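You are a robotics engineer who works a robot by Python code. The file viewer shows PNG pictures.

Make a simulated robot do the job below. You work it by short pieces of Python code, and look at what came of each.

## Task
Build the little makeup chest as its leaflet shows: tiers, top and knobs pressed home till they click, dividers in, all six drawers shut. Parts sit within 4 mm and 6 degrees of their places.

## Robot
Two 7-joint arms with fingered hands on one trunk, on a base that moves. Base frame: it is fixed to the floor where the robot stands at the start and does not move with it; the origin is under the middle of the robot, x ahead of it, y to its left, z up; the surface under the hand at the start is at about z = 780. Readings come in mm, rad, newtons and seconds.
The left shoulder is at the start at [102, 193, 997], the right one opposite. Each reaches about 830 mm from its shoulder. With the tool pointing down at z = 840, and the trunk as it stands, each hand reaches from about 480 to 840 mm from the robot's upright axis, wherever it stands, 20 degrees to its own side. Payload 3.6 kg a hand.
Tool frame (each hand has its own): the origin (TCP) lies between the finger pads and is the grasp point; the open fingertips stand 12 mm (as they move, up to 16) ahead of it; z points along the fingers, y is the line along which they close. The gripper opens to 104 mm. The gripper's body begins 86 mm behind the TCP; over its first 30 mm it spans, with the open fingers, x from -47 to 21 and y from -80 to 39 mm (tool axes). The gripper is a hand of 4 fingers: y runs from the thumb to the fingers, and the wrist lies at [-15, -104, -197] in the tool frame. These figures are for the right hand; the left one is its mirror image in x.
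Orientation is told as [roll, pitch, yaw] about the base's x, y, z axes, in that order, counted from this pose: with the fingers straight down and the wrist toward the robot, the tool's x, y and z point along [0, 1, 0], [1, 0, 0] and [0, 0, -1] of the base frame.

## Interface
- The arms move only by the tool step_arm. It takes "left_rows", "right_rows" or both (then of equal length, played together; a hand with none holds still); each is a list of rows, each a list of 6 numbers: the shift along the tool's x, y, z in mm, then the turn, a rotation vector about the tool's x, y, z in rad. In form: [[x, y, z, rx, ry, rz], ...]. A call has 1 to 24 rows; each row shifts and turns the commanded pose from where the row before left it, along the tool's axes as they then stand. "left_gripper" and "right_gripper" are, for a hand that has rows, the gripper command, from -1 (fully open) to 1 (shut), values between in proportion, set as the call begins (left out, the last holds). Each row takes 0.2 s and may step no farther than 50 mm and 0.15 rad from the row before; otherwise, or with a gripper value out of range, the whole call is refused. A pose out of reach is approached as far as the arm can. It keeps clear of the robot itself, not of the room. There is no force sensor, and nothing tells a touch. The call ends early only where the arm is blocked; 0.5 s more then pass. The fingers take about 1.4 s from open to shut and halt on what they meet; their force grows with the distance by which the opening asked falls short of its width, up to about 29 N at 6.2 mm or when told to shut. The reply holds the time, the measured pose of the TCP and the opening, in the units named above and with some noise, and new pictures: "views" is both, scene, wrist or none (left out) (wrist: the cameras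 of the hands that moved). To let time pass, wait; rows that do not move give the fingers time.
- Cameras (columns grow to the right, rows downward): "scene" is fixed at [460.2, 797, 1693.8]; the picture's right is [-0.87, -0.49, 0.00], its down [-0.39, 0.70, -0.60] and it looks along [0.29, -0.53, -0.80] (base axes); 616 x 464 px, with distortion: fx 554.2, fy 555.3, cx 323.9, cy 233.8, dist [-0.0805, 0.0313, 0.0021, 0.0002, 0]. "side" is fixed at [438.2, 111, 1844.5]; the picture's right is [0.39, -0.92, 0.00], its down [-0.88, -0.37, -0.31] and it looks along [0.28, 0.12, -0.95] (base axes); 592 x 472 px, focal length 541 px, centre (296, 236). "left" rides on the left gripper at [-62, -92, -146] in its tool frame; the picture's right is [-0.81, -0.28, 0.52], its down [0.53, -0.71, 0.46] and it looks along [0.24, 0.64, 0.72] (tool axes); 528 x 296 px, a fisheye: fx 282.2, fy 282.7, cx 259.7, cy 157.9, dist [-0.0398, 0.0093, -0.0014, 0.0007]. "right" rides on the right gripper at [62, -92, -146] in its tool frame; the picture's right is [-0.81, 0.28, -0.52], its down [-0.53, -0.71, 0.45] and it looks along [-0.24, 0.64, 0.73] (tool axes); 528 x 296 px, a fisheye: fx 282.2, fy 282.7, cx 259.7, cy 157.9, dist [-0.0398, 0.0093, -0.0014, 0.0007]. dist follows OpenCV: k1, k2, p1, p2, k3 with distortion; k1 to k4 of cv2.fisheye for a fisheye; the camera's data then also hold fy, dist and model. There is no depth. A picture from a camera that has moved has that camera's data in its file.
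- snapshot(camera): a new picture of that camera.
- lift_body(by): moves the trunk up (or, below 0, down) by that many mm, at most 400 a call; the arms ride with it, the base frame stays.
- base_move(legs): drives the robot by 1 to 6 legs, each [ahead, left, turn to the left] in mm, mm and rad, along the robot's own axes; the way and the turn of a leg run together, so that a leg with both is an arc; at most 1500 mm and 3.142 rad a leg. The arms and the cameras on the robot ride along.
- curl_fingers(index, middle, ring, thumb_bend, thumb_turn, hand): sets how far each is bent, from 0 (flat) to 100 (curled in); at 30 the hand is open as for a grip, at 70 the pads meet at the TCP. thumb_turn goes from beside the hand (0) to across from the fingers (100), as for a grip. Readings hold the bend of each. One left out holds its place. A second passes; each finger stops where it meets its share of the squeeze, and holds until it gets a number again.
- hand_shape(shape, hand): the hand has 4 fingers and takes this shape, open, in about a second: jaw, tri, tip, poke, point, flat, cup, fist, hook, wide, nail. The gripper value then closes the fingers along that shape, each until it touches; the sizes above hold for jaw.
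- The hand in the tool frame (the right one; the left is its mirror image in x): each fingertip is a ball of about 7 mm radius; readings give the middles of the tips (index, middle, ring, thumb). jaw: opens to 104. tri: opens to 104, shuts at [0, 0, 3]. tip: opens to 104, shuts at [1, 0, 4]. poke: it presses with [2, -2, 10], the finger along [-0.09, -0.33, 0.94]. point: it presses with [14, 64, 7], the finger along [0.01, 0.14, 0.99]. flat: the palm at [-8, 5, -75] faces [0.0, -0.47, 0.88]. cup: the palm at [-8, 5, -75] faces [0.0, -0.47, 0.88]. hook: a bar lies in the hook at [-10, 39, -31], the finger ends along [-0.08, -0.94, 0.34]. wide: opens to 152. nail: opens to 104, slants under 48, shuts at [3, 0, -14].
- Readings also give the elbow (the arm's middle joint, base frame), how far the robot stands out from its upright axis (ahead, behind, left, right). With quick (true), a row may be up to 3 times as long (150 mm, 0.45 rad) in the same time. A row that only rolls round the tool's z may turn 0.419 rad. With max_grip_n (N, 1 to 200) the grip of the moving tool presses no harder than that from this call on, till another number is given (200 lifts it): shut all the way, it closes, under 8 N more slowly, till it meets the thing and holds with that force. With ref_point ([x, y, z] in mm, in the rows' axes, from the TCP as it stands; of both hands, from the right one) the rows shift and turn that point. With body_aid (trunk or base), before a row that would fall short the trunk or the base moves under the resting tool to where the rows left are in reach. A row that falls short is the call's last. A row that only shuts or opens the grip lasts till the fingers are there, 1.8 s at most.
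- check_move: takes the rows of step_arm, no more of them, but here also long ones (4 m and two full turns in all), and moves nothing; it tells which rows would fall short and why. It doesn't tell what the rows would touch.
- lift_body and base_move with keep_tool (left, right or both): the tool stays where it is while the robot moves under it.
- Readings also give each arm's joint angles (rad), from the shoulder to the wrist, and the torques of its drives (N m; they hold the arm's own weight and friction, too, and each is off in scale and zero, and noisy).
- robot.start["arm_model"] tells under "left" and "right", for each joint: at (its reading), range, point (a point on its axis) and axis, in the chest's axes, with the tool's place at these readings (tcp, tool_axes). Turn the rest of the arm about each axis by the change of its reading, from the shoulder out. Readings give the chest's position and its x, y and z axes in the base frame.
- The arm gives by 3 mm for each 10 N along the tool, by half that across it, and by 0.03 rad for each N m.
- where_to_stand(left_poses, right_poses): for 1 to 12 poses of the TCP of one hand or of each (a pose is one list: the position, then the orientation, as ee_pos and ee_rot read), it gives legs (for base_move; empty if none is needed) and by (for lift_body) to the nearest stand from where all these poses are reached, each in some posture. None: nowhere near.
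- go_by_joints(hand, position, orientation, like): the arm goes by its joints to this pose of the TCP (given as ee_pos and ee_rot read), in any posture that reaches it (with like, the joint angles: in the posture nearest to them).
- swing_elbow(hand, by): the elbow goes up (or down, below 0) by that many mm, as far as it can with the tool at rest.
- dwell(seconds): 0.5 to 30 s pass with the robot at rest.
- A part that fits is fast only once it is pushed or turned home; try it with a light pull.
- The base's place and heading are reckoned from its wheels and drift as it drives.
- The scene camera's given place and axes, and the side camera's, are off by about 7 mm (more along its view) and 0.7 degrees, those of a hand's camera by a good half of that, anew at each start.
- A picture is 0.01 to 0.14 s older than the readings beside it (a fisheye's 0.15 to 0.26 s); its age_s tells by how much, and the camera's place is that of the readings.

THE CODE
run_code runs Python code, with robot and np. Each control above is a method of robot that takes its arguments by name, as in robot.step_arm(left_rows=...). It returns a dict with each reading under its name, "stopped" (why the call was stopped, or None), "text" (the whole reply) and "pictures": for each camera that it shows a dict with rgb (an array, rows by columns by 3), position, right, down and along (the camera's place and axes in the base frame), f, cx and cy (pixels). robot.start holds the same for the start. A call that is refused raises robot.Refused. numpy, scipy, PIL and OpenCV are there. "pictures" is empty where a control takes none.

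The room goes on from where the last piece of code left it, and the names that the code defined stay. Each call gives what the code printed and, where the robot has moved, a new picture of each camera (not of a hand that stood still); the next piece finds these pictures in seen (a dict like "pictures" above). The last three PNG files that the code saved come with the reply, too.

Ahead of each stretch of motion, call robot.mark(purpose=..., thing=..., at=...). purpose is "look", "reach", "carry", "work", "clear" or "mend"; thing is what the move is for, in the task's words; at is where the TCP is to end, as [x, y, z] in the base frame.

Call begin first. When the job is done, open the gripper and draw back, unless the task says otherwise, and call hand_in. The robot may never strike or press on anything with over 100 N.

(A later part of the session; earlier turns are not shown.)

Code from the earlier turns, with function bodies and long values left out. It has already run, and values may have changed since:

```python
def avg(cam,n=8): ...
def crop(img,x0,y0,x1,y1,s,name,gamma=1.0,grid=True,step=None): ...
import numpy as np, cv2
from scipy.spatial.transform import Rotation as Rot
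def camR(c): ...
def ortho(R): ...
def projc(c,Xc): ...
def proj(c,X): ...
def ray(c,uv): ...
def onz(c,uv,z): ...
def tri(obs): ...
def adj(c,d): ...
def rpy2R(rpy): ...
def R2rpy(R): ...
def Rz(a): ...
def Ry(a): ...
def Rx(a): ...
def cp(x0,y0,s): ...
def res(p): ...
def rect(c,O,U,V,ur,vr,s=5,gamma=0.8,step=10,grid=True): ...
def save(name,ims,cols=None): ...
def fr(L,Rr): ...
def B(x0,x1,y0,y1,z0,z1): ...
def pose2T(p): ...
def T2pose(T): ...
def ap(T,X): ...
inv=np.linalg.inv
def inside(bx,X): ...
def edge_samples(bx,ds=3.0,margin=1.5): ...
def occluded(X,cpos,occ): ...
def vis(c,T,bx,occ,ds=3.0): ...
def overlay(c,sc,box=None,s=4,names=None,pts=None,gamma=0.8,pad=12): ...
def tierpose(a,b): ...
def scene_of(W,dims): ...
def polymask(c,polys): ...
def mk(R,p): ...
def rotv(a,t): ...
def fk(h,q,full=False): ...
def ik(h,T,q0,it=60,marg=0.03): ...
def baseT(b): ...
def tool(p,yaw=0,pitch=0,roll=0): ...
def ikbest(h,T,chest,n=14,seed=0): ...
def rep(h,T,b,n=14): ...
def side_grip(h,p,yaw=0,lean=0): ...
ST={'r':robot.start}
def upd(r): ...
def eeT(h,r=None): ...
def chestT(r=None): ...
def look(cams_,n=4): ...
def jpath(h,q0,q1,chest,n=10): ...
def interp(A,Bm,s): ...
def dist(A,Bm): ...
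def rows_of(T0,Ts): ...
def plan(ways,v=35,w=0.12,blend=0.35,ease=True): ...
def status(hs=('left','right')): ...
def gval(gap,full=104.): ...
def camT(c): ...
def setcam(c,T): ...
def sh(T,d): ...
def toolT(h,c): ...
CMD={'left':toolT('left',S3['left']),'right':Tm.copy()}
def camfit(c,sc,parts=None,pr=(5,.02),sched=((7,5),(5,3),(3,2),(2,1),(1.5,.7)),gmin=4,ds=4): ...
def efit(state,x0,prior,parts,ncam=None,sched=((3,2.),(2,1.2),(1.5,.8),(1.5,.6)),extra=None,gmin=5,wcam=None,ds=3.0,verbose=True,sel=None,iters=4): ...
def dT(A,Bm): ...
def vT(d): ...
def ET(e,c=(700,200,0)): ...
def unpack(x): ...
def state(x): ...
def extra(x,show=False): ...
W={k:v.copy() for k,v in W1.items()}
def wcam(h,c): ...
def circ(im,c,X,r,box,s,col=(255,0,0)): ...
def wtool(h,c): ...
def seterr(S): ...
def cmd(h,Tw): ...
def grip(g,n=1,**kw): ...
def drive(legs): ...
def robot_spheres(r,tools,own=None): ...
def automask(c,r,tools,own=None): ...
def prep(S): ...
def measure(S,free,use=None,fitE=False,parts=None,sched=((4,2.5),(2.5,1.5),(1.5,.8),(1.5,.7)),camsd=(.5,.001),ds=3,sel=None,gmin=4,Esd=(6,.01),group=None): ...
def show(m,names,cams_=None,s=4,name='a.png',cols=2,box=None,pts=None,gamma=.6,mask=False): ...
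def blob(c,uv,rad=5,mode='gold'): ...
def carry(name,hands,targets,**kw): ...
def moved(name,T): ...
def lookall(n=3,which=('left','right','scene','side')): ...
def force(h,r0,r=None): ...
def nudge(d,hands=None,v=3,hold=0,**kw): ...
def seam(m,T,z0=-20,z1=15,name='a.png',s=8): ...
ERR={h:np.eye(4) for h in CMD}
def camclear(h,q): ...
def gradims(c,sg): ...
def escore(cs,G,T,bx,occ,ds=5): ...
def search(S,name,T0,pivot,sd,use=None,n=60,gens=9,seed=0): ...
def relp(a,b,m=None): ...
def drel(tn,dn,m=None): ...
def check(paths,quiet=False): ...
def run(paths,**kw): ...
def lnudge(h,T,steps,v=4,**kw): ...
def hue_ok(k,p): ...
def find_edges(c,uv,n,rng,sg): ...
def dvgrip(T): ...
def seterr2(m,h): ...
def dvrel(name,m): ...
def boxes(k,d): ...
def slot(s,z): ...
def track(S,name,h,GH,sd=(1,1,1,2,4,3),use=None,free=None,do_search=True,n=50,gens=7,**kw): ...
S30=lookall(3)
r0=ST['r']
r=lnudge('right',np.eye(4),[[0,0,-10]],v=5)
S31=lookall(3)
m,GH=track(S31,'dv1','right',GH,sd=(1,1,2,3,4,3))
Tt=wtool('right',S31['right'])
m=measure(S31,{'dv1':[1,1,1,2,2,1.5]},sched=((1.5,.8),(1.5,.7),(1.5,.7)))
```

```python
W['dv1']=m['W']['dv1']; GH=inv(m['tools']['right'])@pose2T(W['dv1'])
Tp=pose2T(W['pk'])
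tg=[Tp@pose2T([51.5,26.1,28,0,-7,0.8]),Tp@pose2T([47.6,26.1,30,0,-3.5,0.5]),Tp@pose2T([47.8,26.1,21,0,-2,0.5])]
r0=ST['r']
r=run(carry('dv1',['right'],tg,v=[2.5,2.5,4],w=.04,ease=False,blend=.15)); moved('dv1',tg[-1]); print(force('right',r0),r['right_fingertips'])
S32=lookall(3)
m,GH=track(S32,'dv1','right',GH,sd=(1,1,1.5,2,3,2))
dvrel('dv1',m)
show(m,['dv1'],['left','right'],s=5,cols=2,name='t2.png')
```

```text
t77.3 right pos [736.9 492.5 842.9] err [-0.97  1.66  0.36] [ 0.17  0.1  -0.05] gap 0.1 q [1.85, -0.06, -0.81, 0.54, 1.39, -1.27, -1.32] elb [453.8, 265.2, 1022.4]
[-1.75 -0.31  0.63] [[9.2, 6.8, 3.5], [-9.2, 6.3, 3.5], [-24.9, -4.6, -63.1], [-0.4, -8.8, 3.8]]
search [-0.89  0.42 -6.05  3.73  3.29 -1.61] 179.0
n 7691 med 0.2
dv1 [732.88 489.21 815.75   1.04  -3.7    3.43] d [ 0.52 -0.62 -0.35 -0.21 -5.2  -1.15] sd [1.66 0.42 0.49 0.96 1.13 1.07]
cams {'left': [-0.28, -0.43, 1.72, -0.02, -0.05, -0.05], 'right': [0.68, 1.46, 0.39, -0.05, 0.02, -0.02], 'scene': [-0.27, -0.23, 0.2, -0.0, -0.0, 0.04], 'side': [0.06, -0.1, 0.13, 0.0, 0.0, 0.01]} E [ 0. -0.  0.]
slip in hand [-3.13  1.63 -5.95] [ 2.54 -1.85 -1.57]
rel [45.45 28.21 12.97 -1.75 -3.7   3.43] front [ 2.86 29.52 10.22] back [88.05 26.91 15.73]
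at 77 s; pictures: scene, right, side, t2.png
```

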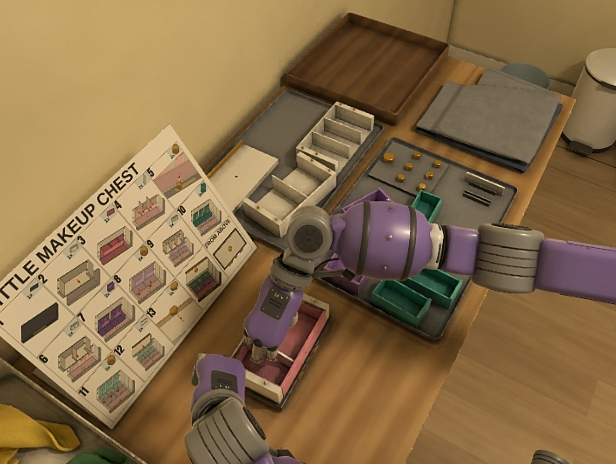

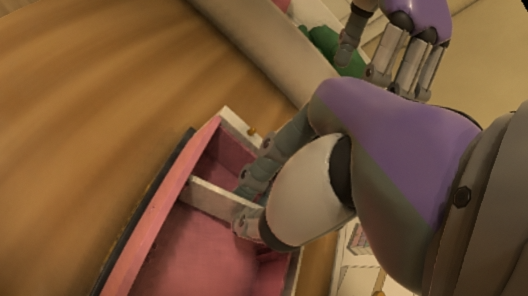

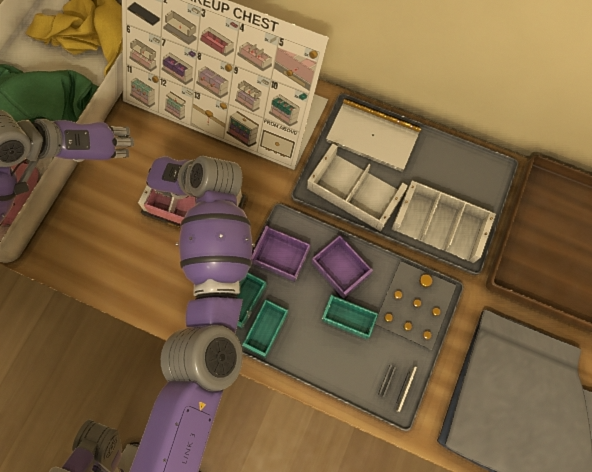

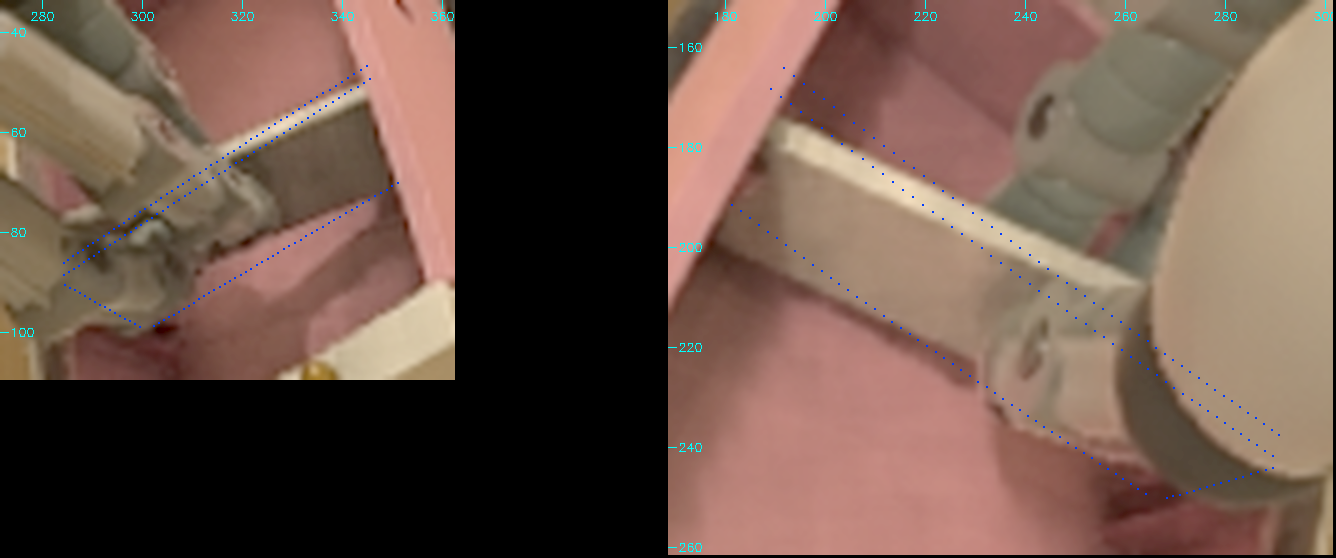

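```python
Tt=wtool('right',S32['right'])
m=measure(S32,{'pk':[2,.5,.3,.5,.2,.2]},parts=[k for k in W if k!='dv1'],sched=((3,2),(2,1.2),(1.5,.7))); drel('t1','pk',m)
W['pk']=m['W']['pk']
T=search(S32,'dv1',pose2T(W['pk'])@pose2T([52.5,26,21,0,-16,0]),ap(Tt,[0,0,3]),(2,1.5,2,4,4,4),n=70,gens=9)
W['dv1']=T2pose(T); m=measure(S32,{'dv1':[2,2,2,5,5,5]},sched=((2,1.2),(1.5,.8),(1.5,.7))); dvrel('dv1',m)
show(m,['dv1','pk'],['left','right'],s=6,cols=2,name='t1.png',box={'left':(260,20,370,120),'right':(160,150,300,280)})
```

```text
n 7291 med 0.161
pk [687.56 459.26 802.87   2.76   0.25  -0.04] d [-1.3   0.45  0.1  -0.03  0.25 -0.04] sd [0.1  0.21 0.19 0.08 0.11 0.15]
cams {'left': [0.23, -0.74, 1.41, -0.0, -0.02, -0.03], 'right': [-0.1, 0.78, 0.48, -0.03, 0.01, -0.02], 'scene': [0.06, 0.01, 0.0, 0.0, -0.01, -0.01], 'side': [0.04, -0.08, 0.07, 0.0, 0.0, -0.01]} E [ 0. -0.  0.]
rel [-51.37   0.91   3.5    0.12   0.25  -0.04] back bottom [45.23  1.11  3.08] back top [45.37  1.13 36.08]
search [ 1.37  0.71 -3.45  4.49  1.53 -0.63] 225.0
n 7387 med 0.161
dv1 [740.27 489.24 821.83   4.15 -18.54   0.99] d [-0.32 -0.62  1.44  1.97 -4.33 -3.62] sd [0.41 0.44 0.63 0.98 1.24 0.82]
cams {'left': [0.26, -0.73, 1.48, -0.01, -0.02, -0.03], 'right': [-0.09, 0.74, 0.57, -0.03, 0.01, -0.02], 'scene': [0.08, -0.03, 0.08, 0.0, -0.01, -0.01], 'side': [0.04, -0.08, 0.08, 0.0, 0.0, -0.01]} E [ 0. -0.  0.]
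rel [ 54.01  27.39  19.2    1.38 -18.78   1.02] front [13.6  26.42  5.45] back [94.43 28.37 32.95]
at 77 s; pictures: t1.png
```

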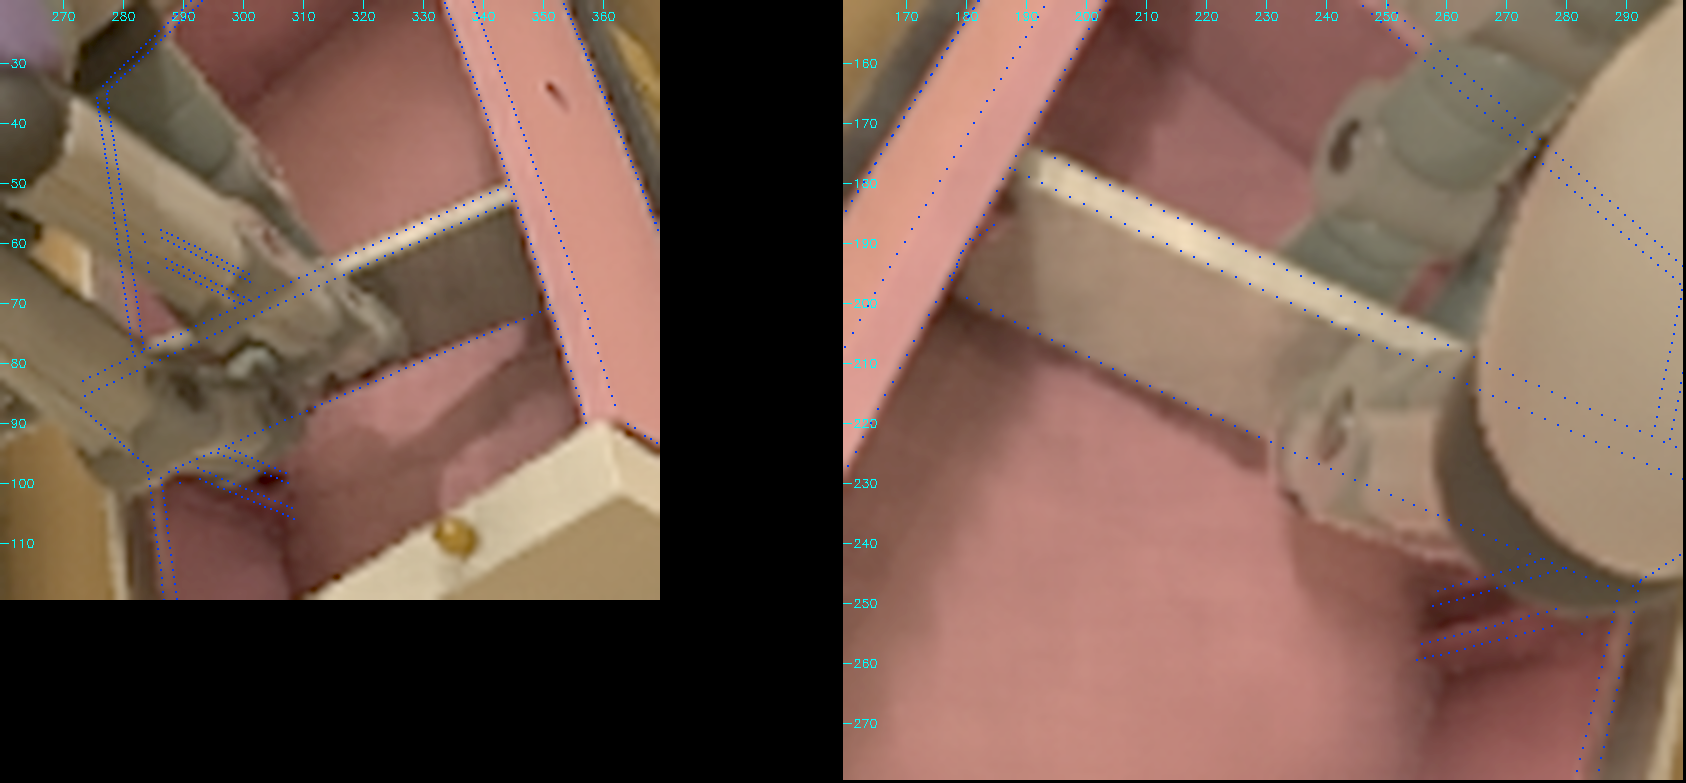

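```python
W['dv1']=m['W']['dv1']; Tt=m['tools']['right']; GH=inv(Tt)@pose2T(W['dv1']); seterr2(m,'right')
Tp=pose2T(W['pk']); Pt=np.array([0,-1.5,3.5]); Pd=ap(inv(GH),Pt); print('pinch in divider',Pd,'in drawer',ap(inv(Tp)@Tt,Pt))
T30=wtool('right',S30['right']); Rt=Rz(np.radians(-1.0))@T30[:3,:3]
print(np.degrees(Rot.from_matrix(Rt@Tt[:3,:3].T).as_rotvec()))
def toolat(P): return mk(Rt,ap(Tp,P)-Rt@Pt)
off=np.array([-42.7,0,0])-Pd
def pin(pitch,corner): return np.array(corner)-Ry(np.radians(pitch))@off
P0=ap(inv(Tp)@Tt,Pt)
ways=[sh(Tt,[0,0,26]),toolat(pin(-23,[5,26.3,44])),toolat(pin(-23,[1.5,26.3,39])),toolat(pin(-12,[1.5,26.3,37])),toolat(pin(0.5,[1.5,26.3,37]))]
for w_ in ways: print(ap(inv(Tp)@w_,Pt))
p=plan({'right':[cmd('right',w_) for w_ in ways]},v=[8,8,4,4,4],w=.04,ease=False,blend=.2)
robot.mark(purpose='mend',thing='first divider',at=ways[-1][:3,3].round().tolist())
r0=ST['r']
r=run(p); print(force('right',r0),r['right_fingertips'])
S33=lookall(3)
m=measure(S33,{'pk':[2,.5,.3,.5,.2,.2]},parts=[k for k in W if k!='dv1'],sched=((3,2),(2,1.2),(1.5,.7))); drel('t1','pk',m); W['pk']=m['W']['pk']
Tt=wtool('right',S33['right'])
T=search(S33,'dv1',Tp@pose2T([44.2,26.3,37,0,0,0]),ap(Tt,[0,0,3]),(2,1.5,2,4,5,4),n=60,gens=8)
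W['dv1']=T2pose(T); m=measure(S33,{'dv1':[2,2,2,5,5,5]},sched=((2,1.2),(1.5,.8),(1.5,.7))); dvrel('dv1',m)
show(m,['dv1'],['left','right'],s=5,cols=2,name='t2.png')
```

```text
pinch in divider [ 1.77  0.79 16.56] in drawer [50.34 27.79 35.46]
[ 1.13 -6.23 -0.44]
[50.23 27.78 61.46]
[39.46 27.09 76.62]
[35.96 27.09 71.62]
[41.55 27.09 62.44]
[46.11 27.09 53.17]
t80.4 right pos [733.3 491.4 859.4] err [ 0.03  1.55 -0.8 ] [0.37 0.07 0.52] gap 0.2 q [1.8, 0.1, -0.94, 0.88, 1.45, -1.17, -1.18] elb [453.5, 219.7, 1004.0]
[ 1.51 -1.16  1.59] [[9.7, 5.3, 3.8], [-8.6, 7.1, 3.9], [-24.9, -4.6, -63.1], [-0.4, -8.8, 3.8]]
n 7054 med 0.155
pk [687.11 459.34 802.94   2.8    0.21  -0.14] d [-0.46  0.08  0.07  0.04 -0.04 -0.11] sd [0.11 0.2  0.2  0.08 0.11 0.15]
cams {'left': [0.27, -0.61, 1.26, 0.0, -0.01, -0.03], 'right': [-1.23, 0.15, -0.08, -0.01, -0.06, 0.03], 'scene': [0.11, 0.03, 0.05, 0.0, -0.01, -0.02], 'side': [0.04, -0.08, 0.12, 0.0, 0.0, -0.01]} E [-0. -0.  0.]
rel [-51.83   1.     3.57   0.16   0.21  -0.14] back bottom [44.77  1.27  3.21] back top [44.89  1.35 36.21]
search [ 0.21 -0.28  0.37  0.44  1.09  3.46] 298.0
n 7215 med 0.156
dv1 [730.52 486.69 839.75   6.48   1.17   0.13] d [-0.03 -0.73 -0.32  0.26 -0.15 -0.32] sd [0.21 0.27 0.29 0.46 0.53 0.67]
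cams {'left': [0.27, -0.62, 1.34, 0.0, 0.0, -0.02], 'right': [-1.22, 0.1, 0.04, -0.01, -0.06, 0.03], 'scene': [0.12, 0.03, 0.07, 0.0, -0.01, -0.02], 'side': [0.04, -0.07, 0.12, 0.0, 0.0, -0.01]} E [-0. -0.  0.]
rel [44.56 25.11 37.03  3.68  0.95  0.26] front [ 1.95 22.36 37.74] back [87.16 27.85 36.32]
at 80 s; pictures: scene, right, side, t2.png
```

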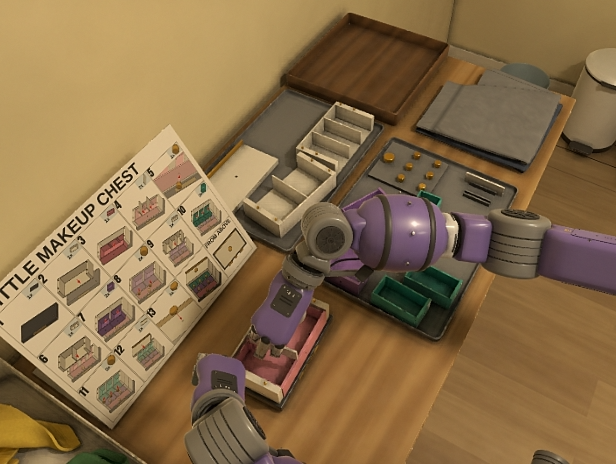

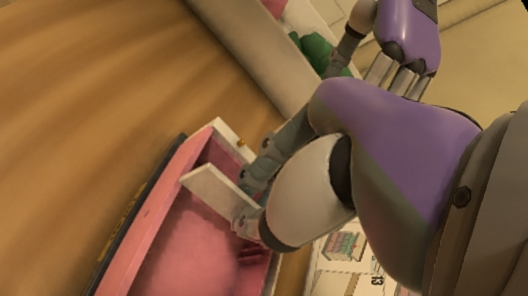

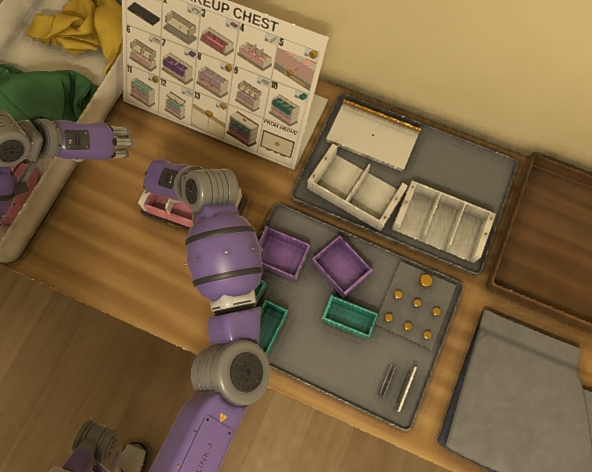

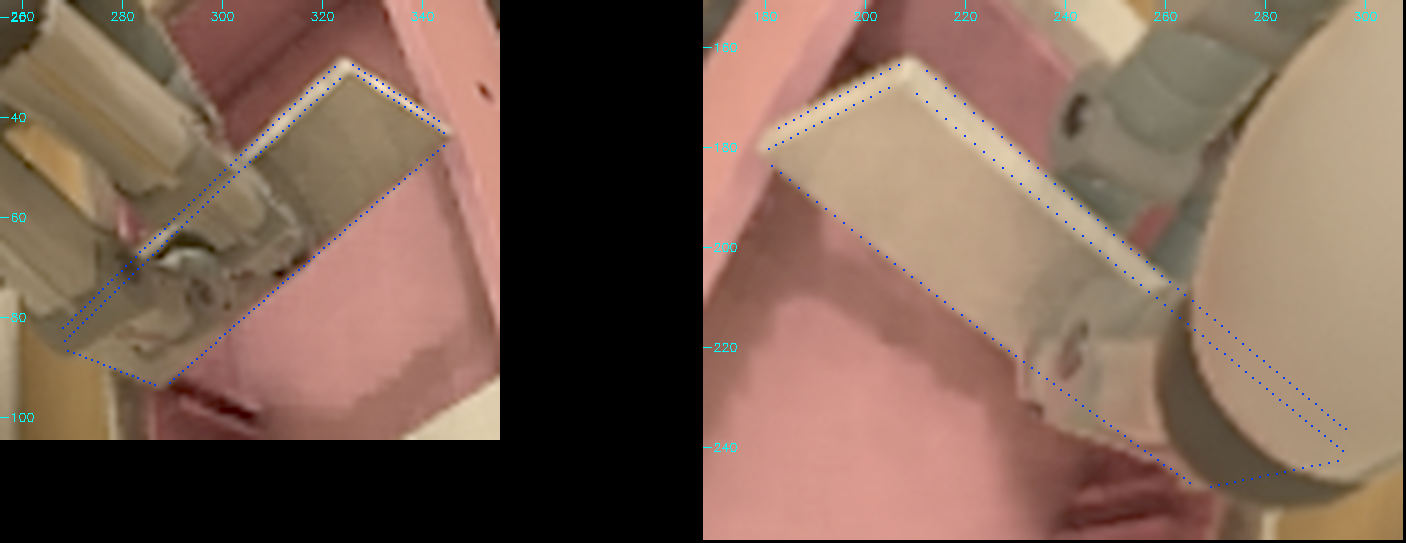

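```python
W['dv1']=m['W']['dv1']; GH=inv(m['tools']['right'])@pose2T(W['dv1']); Tp=pose2T(W['pk'])
robot.mark(purpose='work',thing='first divider, into its slot',at=[737,490,828])
tg=[Tp@pose2T([45,25.6,39,2,0.5,0]),Tp@pose2T([50,26,39,0,0,0]),Tp@pose2T([49.8,26,35.2,0,0,0])]
r=run(carry('dv1',['right'],tg,v=3,w=.04,ease=False,blend=.2)); print(r['right_fingertips'])
S34=lookall(3)
m,GH=track(S34,'dv1','right',GH,sd=(1,1,1,2,2,3),free={'pk':[1,.3,.2,.3,.1,.1]})
dvrel('dv1',m); drel('t1','pk',m)
show(m,['dv1'],['left','right'],s=4,cols=2,name='t1.png')
```

```text
t81.5 right pos [737.2 492.8 857.7] err [-0.97  1.8  -0.66] [0.2  0.04 0.16] gap 0.2 q [1.78, 0.11, -0.96, 0.94, 1.39, -1.12, -1.08] elb [451.3, 216.2, 1000.4]
[[9.7, 5.3, 3.8], [-9.0, 5.8, 3.8], [-24.9, -4.6, -63.1], [0.7, -10.0, 3.2]]
search [-2.07  0.11 -1.59  1.94 -1.87  0.46] 265.0
n 7208 med 0.155
dv1 [734.67 488.67 837.64   1.76  -3.34   0.64] d [ 0.27 -0.68  1.38 -1.13 -1.69 -0.91] sd [0.24 0.29 0.34 0.52 0.61 0.64]
pk [687.02 459.35 802.96   2.78   0.25  -0.18] d [-0.09  0.01  0.02 -0.02  0.04 -0.03] sd [0.1  0.17 0.15 0.07 0.08 0.09]
cams {'left': [0.29, -0.56, 1.24, 0.0, 0.01, -0.02], 'right': [-0.12, -0.15, 0.01, -0.0, 0.0, -0.0], 'scene': [0.14, 0.01, 0.1, 0.0, -0.01, -0.02], 'side': [0.04, -0.07, 0.14, 0.0, 0.0, -0.01]} E [ 0. -0.  0.]
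slip in hand [-1.11 -0.12 -0.26] [ 1.   -3.56 -0.68]
rel [48.86 26.87 34.98 -1.03 -3.58  0.82] front [ 6.25 27.63 32.31] back [91.47 26.1  37.64]
rel [-51.91   1.02   3.59   0.14   0.25  -0.18] back bottom [44.69  1.25  3.17] back top [44.83  1.35 36.17]
at 82 s; pictures: scene, right, side, t1.png
```

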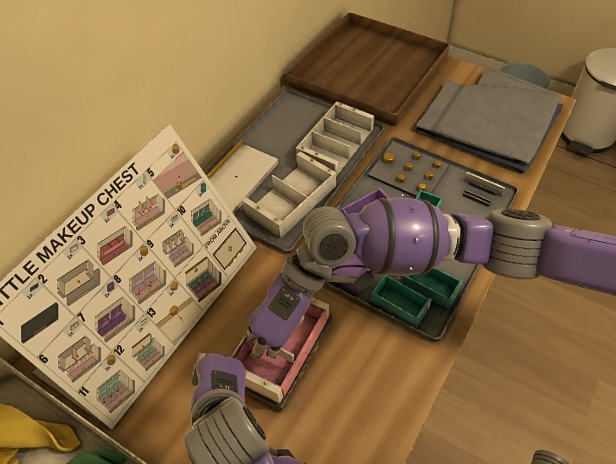

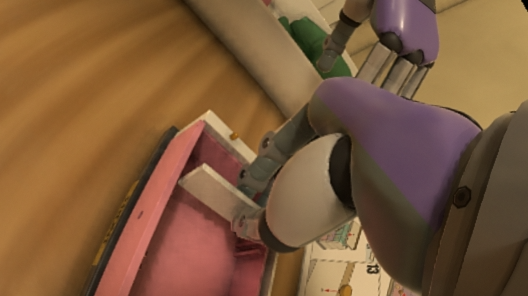

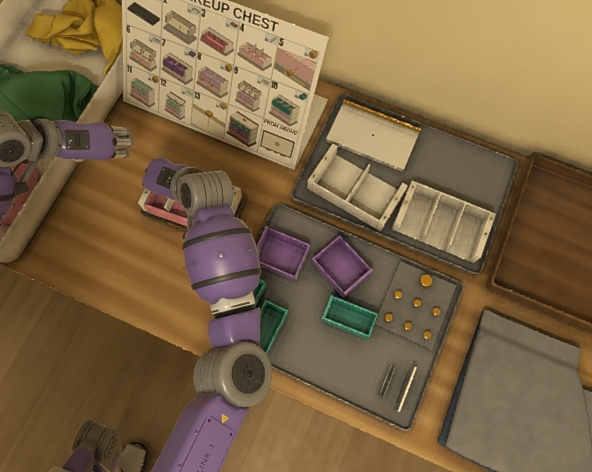

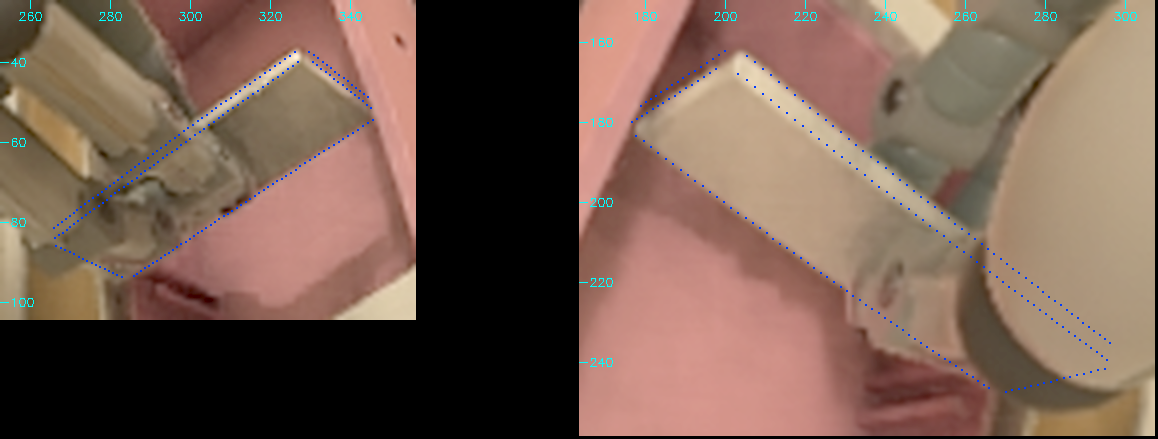

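```python
W['pk']=m['W']['pk']; Tp=pose2T(W['pk'])
tg=[Tp@pose2T([47.6,26,34,0,-0.5,0.3]),Tp@pose2T([47.4,26,24,0,-0.5,0.3])]
r0=ST['r']
r=run(carry('dv1',['right'],tg,v=[2,3.5],w=.03,ease=False,blend=.1)); print(force('right',r0),r['right_fingertips'])
S35=lookall(3)
m,GH=track(S35,'dv1','right',GH,sd=(1,1,2,2,4,2),free={'pk':[1,.3,.2,.3,.1,.1]})
dvrel('dv1',m); drel('t1','pk',m)
show(m,['dv1'],['left','right'],s=4,cols=2,name='t2.png')
```

```text
t82.8 right pos [737.7 492.2 848.1] err [-0.1   1.9   0.85] [ 0.47 -0.28  0.14] gap 0.1 q [1.8, 0.07, -0.95, 0.83, 1.43, -1.16, -1.14] elb [455.3, 229.2, 1003.8]
[ 0.17  0.4  -0.32] [[8.6, 6.5, 5.2], [-9.0, 5.8, 3.8], [-24.9, -4.6, -63.1], [1.0, -9.0, 3.2]]
search [ 2.44  1.34 -0.61 -3.53 -0.35 -1.94] 235.0
n 7283 med 0.161
dv1 [735.53 487.42 827.92   2.34  -1.07  -2.93] d [-0.15  0.35  1.14  1.53 -0.07  0.27] sd [0.32 0.29 0.38 0.58 0.75 1.04]
pk [687.43 459.39 802.96   2.58   0.29  -0.19] d [ 0.41  0.04 -0.   -0.2   0.04 -0.01] sd [0.1  0.18 0.16 0.07 0.08 0.09]
cams {'left': [0.26, -0.69, 1.35, 0.01, -0.01, -0.02], 'right': [0.93, -0.78, 0.32, 0.04, 0.04, 0.01], 'scene': [0.13, 0.05, 0.05, 0.0, -0.01, -0.02], 'side': [0.03, -0.07, 0.14, 0.0, 0.0, -0.01]} E [ 0. -0.  0.]
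slip in hand [ 2.02 -0.33 -0.2 ] [-3.29 -0.45 -0.42]
rel [49.19 25.76 25.3  -0.24 -1.36 -2.74] front [ 6.5  25.94 24.28] back [91.88 25.58 26.31]
rel [-51.5    1.04   3.58  -0.06   0.29  -0.19] back bottom [45.1   0.94  3.1 ] back top [45.26  1.04 36.09]
at 83 s; pictures: scene, right, side, t2.png
```

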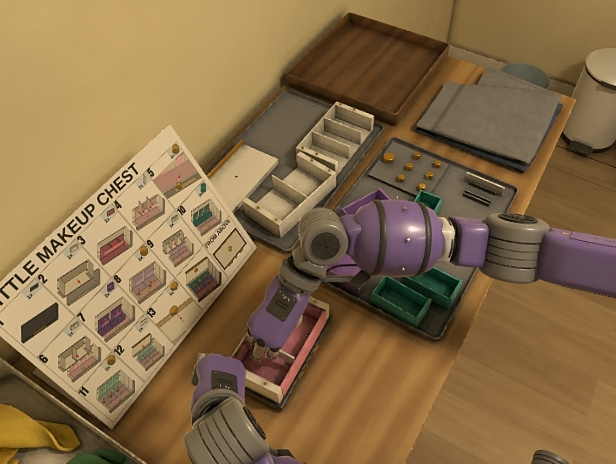

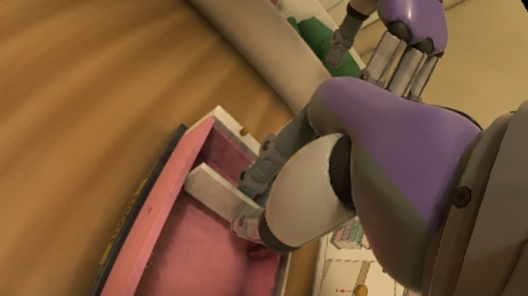

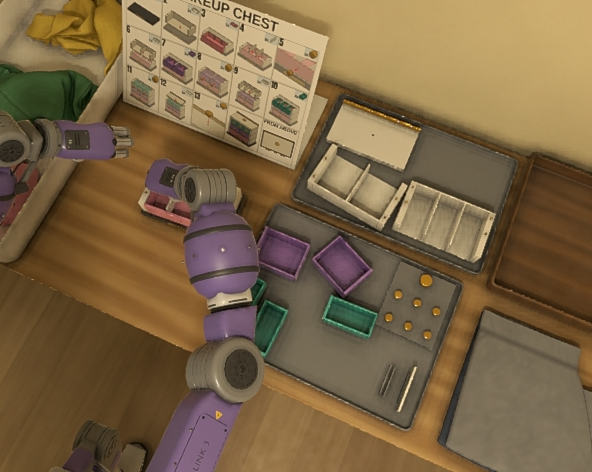

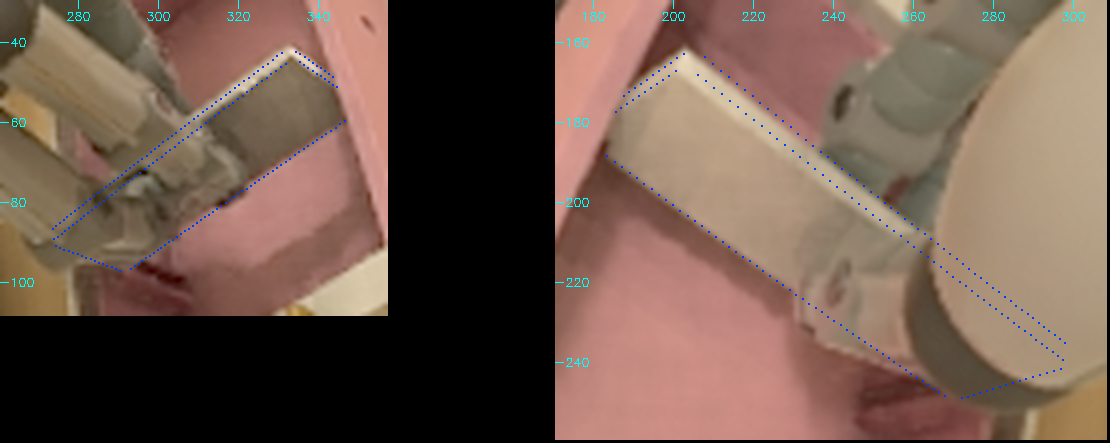

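```python
W['pk']=m['W']['pk']; Tp=pose2T(W['pk']); r0=ST['r']
r=lnudge('right',Tp,[[0,0,-12],[0,0,-24]],v=[7,5]); print(force('right',r0),r['right_fingertips'])
S36=lookall(2)
W['dv1']=T2pose(Tp@pose2T([49.2,26,3,0,0,0]))
m=measure(S36,{'dv1':[1,1,2,1,2,2]},sched=((2.5,1.5),(1.5,.8),(1.5,.7))); dvrel('dv1',m)
show(m,['dv1'],['left','right'],s=4,cols=2,name='t1.png')
```

```text
t84.3 right pos [737.9 492.9 826.2] err [0.21 2.69 2.95] [ 0.47 -0.51  0.06] gap 0.1 q [1.77, 0.05, -0.95, 0.79, 1.42, -1.13, -1.19] elb [453.2, 230.4, 997.0]
[-0.48  1.04 -4.56] [[8.6, 5.0, 4.8], [-9.0, 5.8, 3.8], [-24.9, -4.6, -63.1], [0.1, -9.8, 3.4]]
n 7360 med 0.166
dv1 [735.4  488.01 806.19   2.44   0.32   0.04] d [-0.02  0.42  0.57 -0.14  0.03  0.23] sd [1.   0.51 0.66 0.8  1.18 1.07]
cams {'left': [0.24, -0.6, 1.3, 0.0, -0.02, -0.03], 'right': [-0.34, 0.91, 0.53, -0.04, 0.01, -0.02], 'scene': [0.2, 0.11, -0.02, 0.0, -0.01, -0.03], 'side': [0.03, -0.07, 0.13, 0.0, 0.0, -0.02]} E [ 0. -0.  0.]
rel [49.2  26.42  3.57 -0.14  0.03  0.23] front [ 6.5  26.52  3.59] back [91.9  26.31  3.55]
at 84 s; pictures: scene, right, side, t1.png
```

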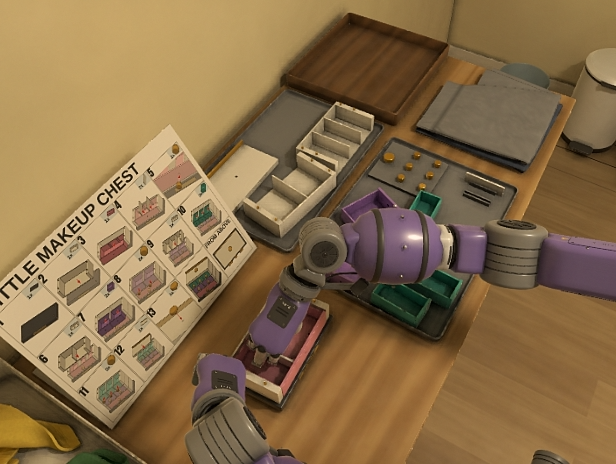

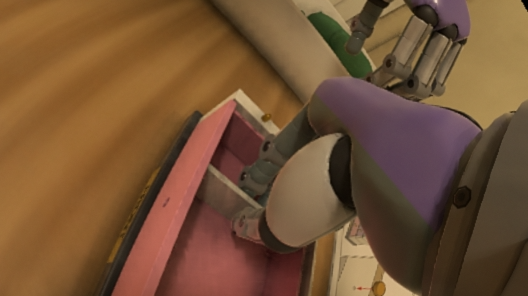

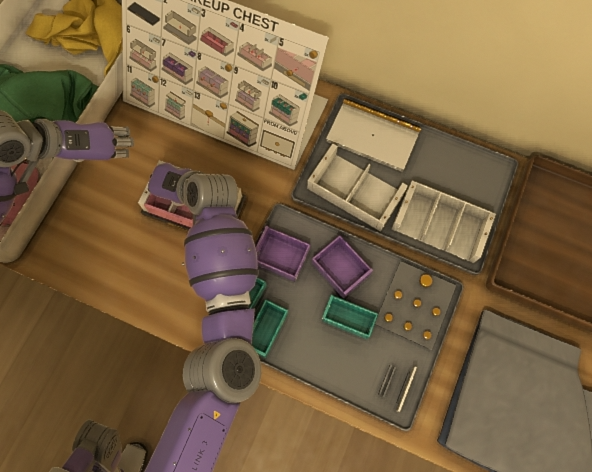

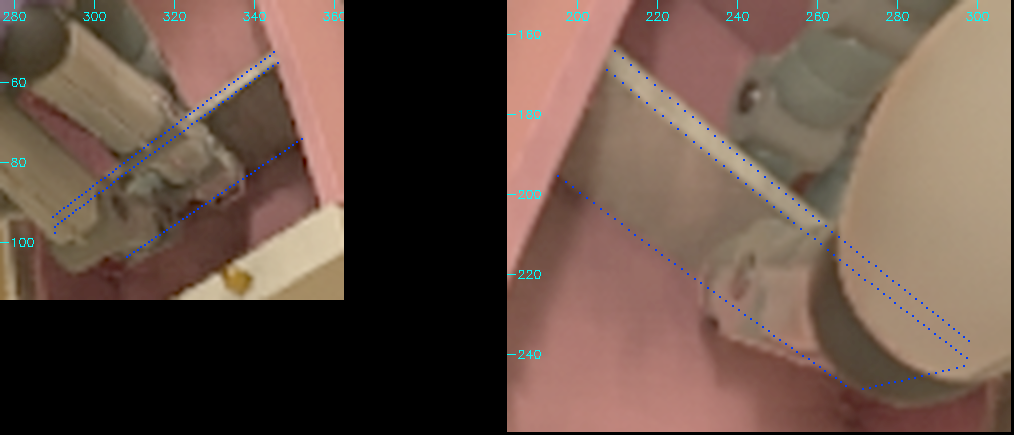

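```python
W['dv1']=T2pose(Tp@pose2T([49.2,26.2,3.2,0,0,0]))
robot.mark(purpose='clear',thing='first divider',at=[735,488,885])
r=run({'right':[sh(CMD['right'],[0,0,1.5])]*2},grip={'right':gval(22)}); print(r['right_fingertips'])
def dvgrip(T): return T@side_grip('right',[0,1.9,22.0],1.5,17)
Gd=dvgrip(pose2T(W['dv2'])); ERR['right']=vT([-1.66,1.05,1.64,-.008,-.003,0])
robot.mark(purpose='reach',thing='second divider',at=Gd[:3,3].round().tolist())
p=plan({'right':[sh(CMD['right'],[-4,0,58]),cmd('right',side_grip('right',[640,200,895],0,17)),cmd('right',sh(Gd,[0,12,72])),cmd('right',sh(Gd,[0,0,36]))]},v=[16,40,38,16],w=.12)
r=run(p); print(camclear('right',r['right_joint angles']))
S37=lookall(3)
m=measure(S37,{'dv2':[1,1,.3,1,0,1],'pk':[1,1,.5,.7,.3,.3],'dv1':[.5,1,1,1,1,1]},sched=((2.5,1.5),(1.5,.8),(1.5,.7))); drel('t1','pk',m); dvrel('dv1',m)
show(m,['dv2','dv1'],['right','left'],s=3,cols=2,name='t2.png',box={'right':(130,150,280,280),'left':(260,0,390,150)})
```

```text
t85.2 right pos [738.3 491.3 824.5] err [ 0.61  1.09 -0.25] [ 0.41 -0.28  0.02] gap 10.9 q [1.77, 0.05, -0.95, 0.78, 1.42, -1.13, -1.19] elb [453.2, 230.4, 997.0]
[[8.4, 10.8, 4.0], [-7.4, 11.5, 2.2], [-25.0, -6.0, -63.1], [0.0, -14.8, 3.5]]
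t90.1 right pos [560.5 -68.9 841.4] err [ 2.28  0.4  -2.59] [ 0.04 -0.13  0.33] gap 22.3 q [1.29, 1.25, -0.56, 1.11, 1.97, -1.55, -1.93] elb [245.5, -70.4, 1027.2]
(71, 61)
n 11999 med 0.159
dv2 [557.54 -71.78 784.94  -1.98  -0.     0.19] d [-0.07  0.21  0.04  0.17  0.    0.19] sd [0.27 0.29 0.24 0.32 0.   0.49]
pk [687.39 459.36 803.24   2.53   0.67  -0.3 ] d [-0.04 -0.03  0.28 -0.05  0.38 -0.11] sd [0.12 0.16 0.2  0.08 0.13 0.13]
dv1 [735.41 488.28 806.79   2.65   0.04  -0.28] d [-0.    0.49  0.96  0.07 -0.24 -0.09] sd [0.48 0.28 0.23 0.35 0.47 0.61]
cams {'left': [0.38, -0.66, 1.61, 0.03, -0.0, -0.02], 'right': [0.74, 0.11, 0.23, -0.03, -0.01, 0.04], 'scene': [0.16, 0.08, 0.03, 0.0, -0.01, -0.02], 'side': [0.03, -0.1, -0.12, -0.0, -0.0, -0.01]} E [ 0. -0. -0.]
rel [-51.54   1.01   3.86  -0.12   0.67  -0.3 ] back bottom [45.05  0.82  2.74] back top [45.44  0.99 35.73]
rel [49.2  26.76  4.26  0.12 -0.63  0.02] front [ 6.51 26.67  3.79] back [91.9  26.85  4.73]
at 90 s; pictures: scene, right, side, t2.png
```

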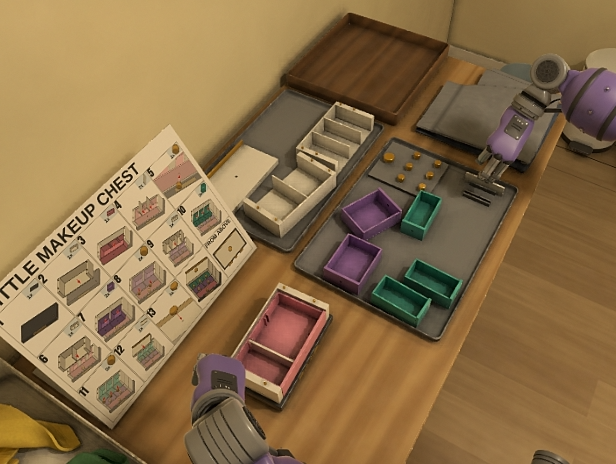

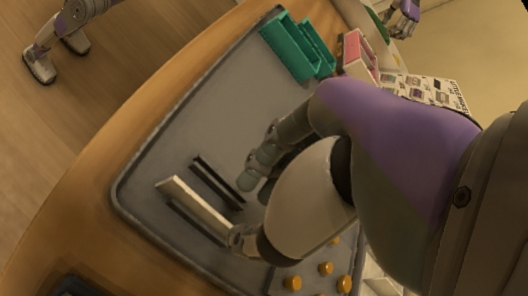

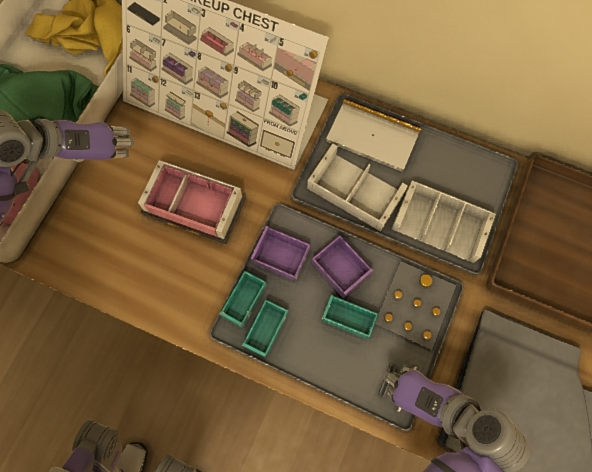

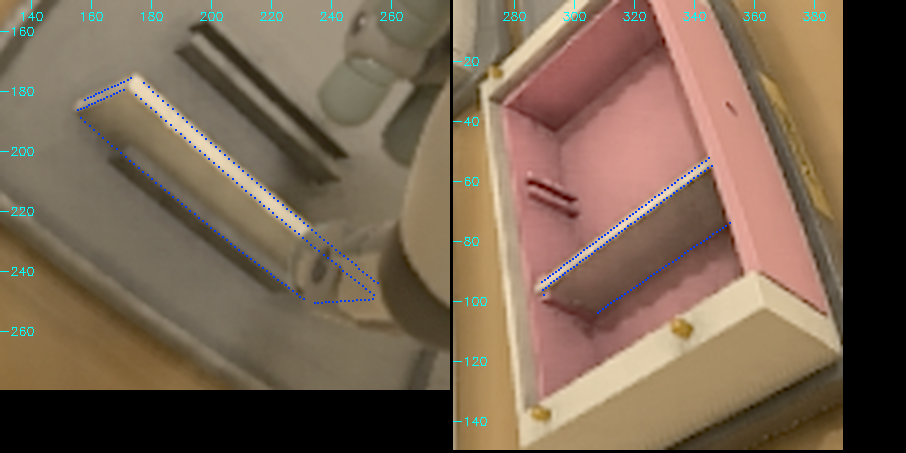

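```python
W['dv2']=m['W']['dv2']; W['pk']=T2pose(pose2T(W['t1'])@pose2T([-51.5,1.0,3.4,-0.1,0,0])); Tp=pose2T(W['pk']); W['dv1']=T2pose(Tp@pose2T([49.2,26.6,3.7,0,0,0]))
seterr2(m,'right'); Gd=dvgrip(pose2T(W['dv2']))
r=run(plan({'right':[cmd('right',sh(Gd,[0,0,16])),cmd('right',Gd)]},v=[12,8]))
r=grip({'right':1},max_grip_n=8); print(r['right_fingertips'])
S38=lookall(2,('left','right')); GH=inv(wtool('right',S38['right']))@pose2T(W['dv2']); print(T2pose(inv(Gd)@wtool('right',S38['right'])))
if r['right_finger_gap']<3:
    robot.mark(purpose='carry',thing='second divider',at=[739,440,828])
    T0=pose2T(W['dv2'])
    tg=[sh(T0,[0,0,16]),sh(T0,[0,5,60]),pose2T([610,120,868,-1,0,0]),sh(slot(-1,62),[-25,-40,0]),slot(-1,44)]
    r=run(carry('dv2',['right'],tg,v=[7,18,34,36,14],w=.08)); print(r['right_fingertips'])
    S39=lookall(3)
    m,GH=track(S39,'dv2','right',GH,sd=(1,1,1,3,3,3))
    dvrel('dv2',m)
    show(m,['dv2'],['left','right'],s=4,cols=2,name='t1.png')
```

```text
t91.5 right pos [559.5 -69.5 806.3] err [ 2.16 -1.11 -1.57] [ 0.07 -0.21  0.31] gap 22.3 q [1.25, 1.23, -0.6, 1.06, 2.0, -1.49, -2.0] elb [251.3, -63.8, 1017.5]
t93.0 right pos [559.4 -69.5 806.7] err [ 2.06 -1.11 -1.17] [ 0.07 -0.21  0.31] gap 2.5 q [1.25, 1.23, -0.6, 1.06, 2.0, -1.49, -2.0] elb [251.3, -63.8, 1017.5]
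[[9.1, 6.8, 4.3], [-8.3, 7.4, 2.7], [-25.2, -7.9, -56.9], [0.2, -7.7, 1.4]]
[ 0.27  0.18 -0.37  0.02 -0.02  0.04]
t98.1 right pos [735.3 440.4 867.8] err [-1.06  1.23 -1.9 ] [0.2  0.15 0.25] gap 2.0 q [1.81, 0.19, -0.95, 0.97, 1.41, -1.25, -1.16] elb [450.5, 188.5, 1008.7]
[[8.2, 5.4, 3.6], [-7.9, 7.7, 3.5], [-26.0, -3.7, -64.6], [0.2, -7.7, 1.4]]
search [-0.65 -1.    1.17 -3.37  0.94 -2.68] 193.0
n 7707 med 0.176
dv2 [733.76 432.82 849.15   2.82  -1.89  -5.08] d [ 0.06 -1.2   0.13  2.98 -3.08 -1.86] sd [0.27 0.29 0.33 0.61 0.65 0.81]
cams {'left': [0.34, -0.69, 1.46, 0.0, 0.01, -0.01], 'right': [-2.39, 0.64, -1.66, -0.04, -0.07, 0.01], 'scene': [0.24, 0.12, 0.04, 0.01, -0.01, -0.03], 'side': [0.04, -0.07, -0.01, -0.0, -0.0, -0.02]} E [-0. -0. -0.]
slip in hand [ 0.74 -0.87  2.52] [-5.19 -2.26  0.19]
rel [ 45.1  -28.56  46.37   0.28  -1.89  -5.08] front [  2.43 -28.77  44.96] back [ 87.78 -28.35  47.78]
at 98 s; pictures: scene, right, side, t1.png
```

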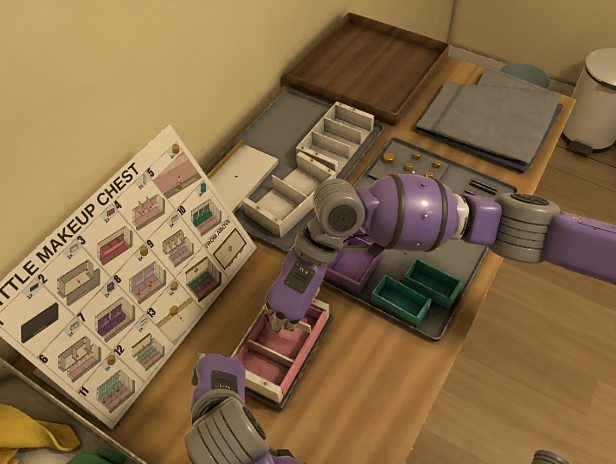

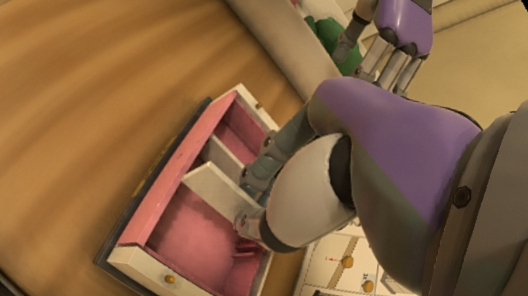

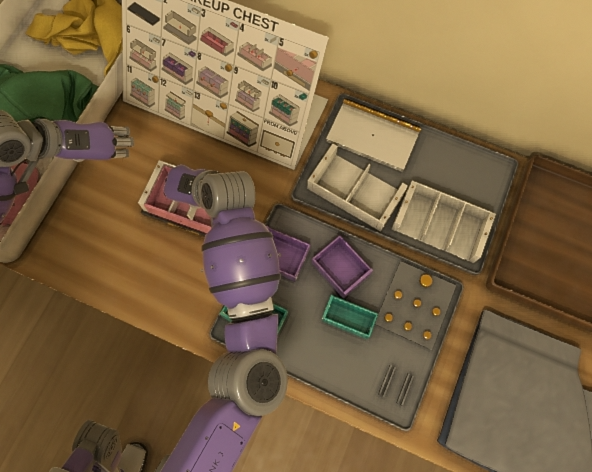

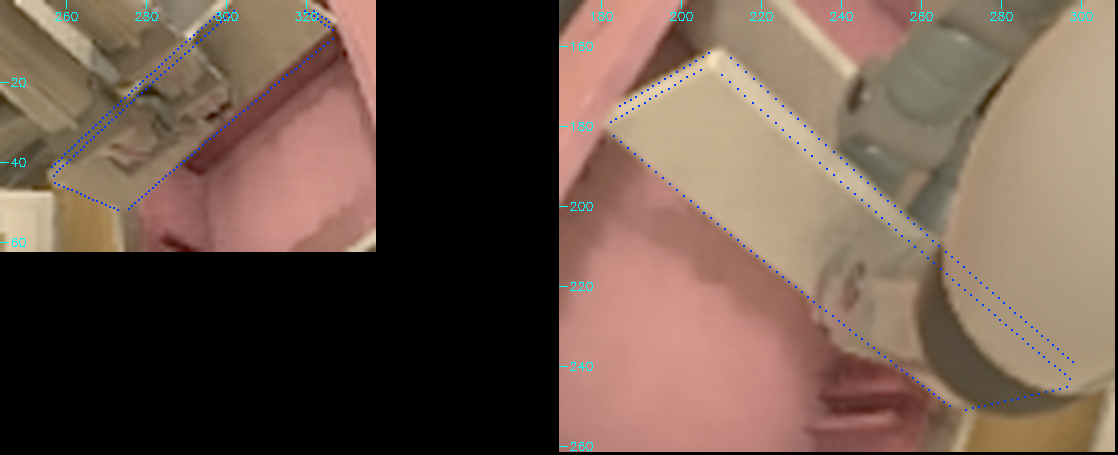

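```python
robot.mark(purpose='work',thing='second divider, into its slot',at=[739,440,828])
tg=[Tp@pose2T([50,-26.3,41,0,-0.5,0]),Tp@pose2T([49.8,-26.3,35.5,0,-0.5,0])]
r=run(carry('dv2',['right'],tg,v=3,w=.04,ease=False,blend=.2)); print(r['right_fingertips'])
S40=lookall(3)
m,GH=track(S40,'dv2','right',GH,sd=(1,1,1,2,2,2),free={'pk':[1,.3,.2,.3,.1,.1]},group={'pk':['dv1']})
dvrel('dv2',m); drel('t1','pk',m)
show(m,['dv2'],['left','right'],s=4,cols=2,name='t2.png')
```

```text
t99.4 right pos [740.7 440.3 858.8] err [-0.85  0.46 -0.28] [ 0.16 -0.08  0.42] gap 2.0 q [1.78, 0.18, -0.9, 0.89, 1.47, -1.23, -1.25] elb [451.5, 193.3, 1002.9]
[[8.2, 5.4, 3.6], [-7.9, 7.7, 3.5], [-26.0, -3.7, -64.6], [0.2, -7.7, 1.4]]
search [-1.16  0.27 -0.46  1.1  -0.09  0.35] 323.0
n 7788 med 0.165
dv2 [739.34 437.47 839.15   3.12  -0.76  -0.03] d [-0.18  0.4   0.26  0.06  0.27 -1.11] sd [0.25 0.31 0.31 0.6  0.57 0.79]
pk [687.68 459.37 802.82   2.64   0.13   0.01] d [0.25 0.02 0.04 0.1  0.13 0.01] sd [0.08 0.1  0.12 0.06 0.08 0.08]
cams {'left': [0.22, -0.75, 1.6, -0.0, 0.01, -0.01], 'right': [0.33, -0.33, 0.48, -0.01, 0.05, 0.02], 'scene': [0.16, 0.08, 0.06, 0.0, -0.01, -0.02], 'side': [0.04, -0.08, 0.02, 0.0, 0.0, -0.01]} E [ 0. -0. -0.]
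slip in hand [-1.6   0.34 -0.4 ] [-0.04  0.2   0.45]
rel [ 50.52 -24.25  36.44   0.48  -0.88  -0.04] front [  7.82 -24.61  35.79] back [ 93.21 -23.9   37.1 ]
rel [-51.25   1.01   3.44   0.     0.13   0.01] back bottom [45.35  1.01  3.23] back top [45.42  1.   36.23]
at 99 s; pictures: scene, right, side, t2.png
```

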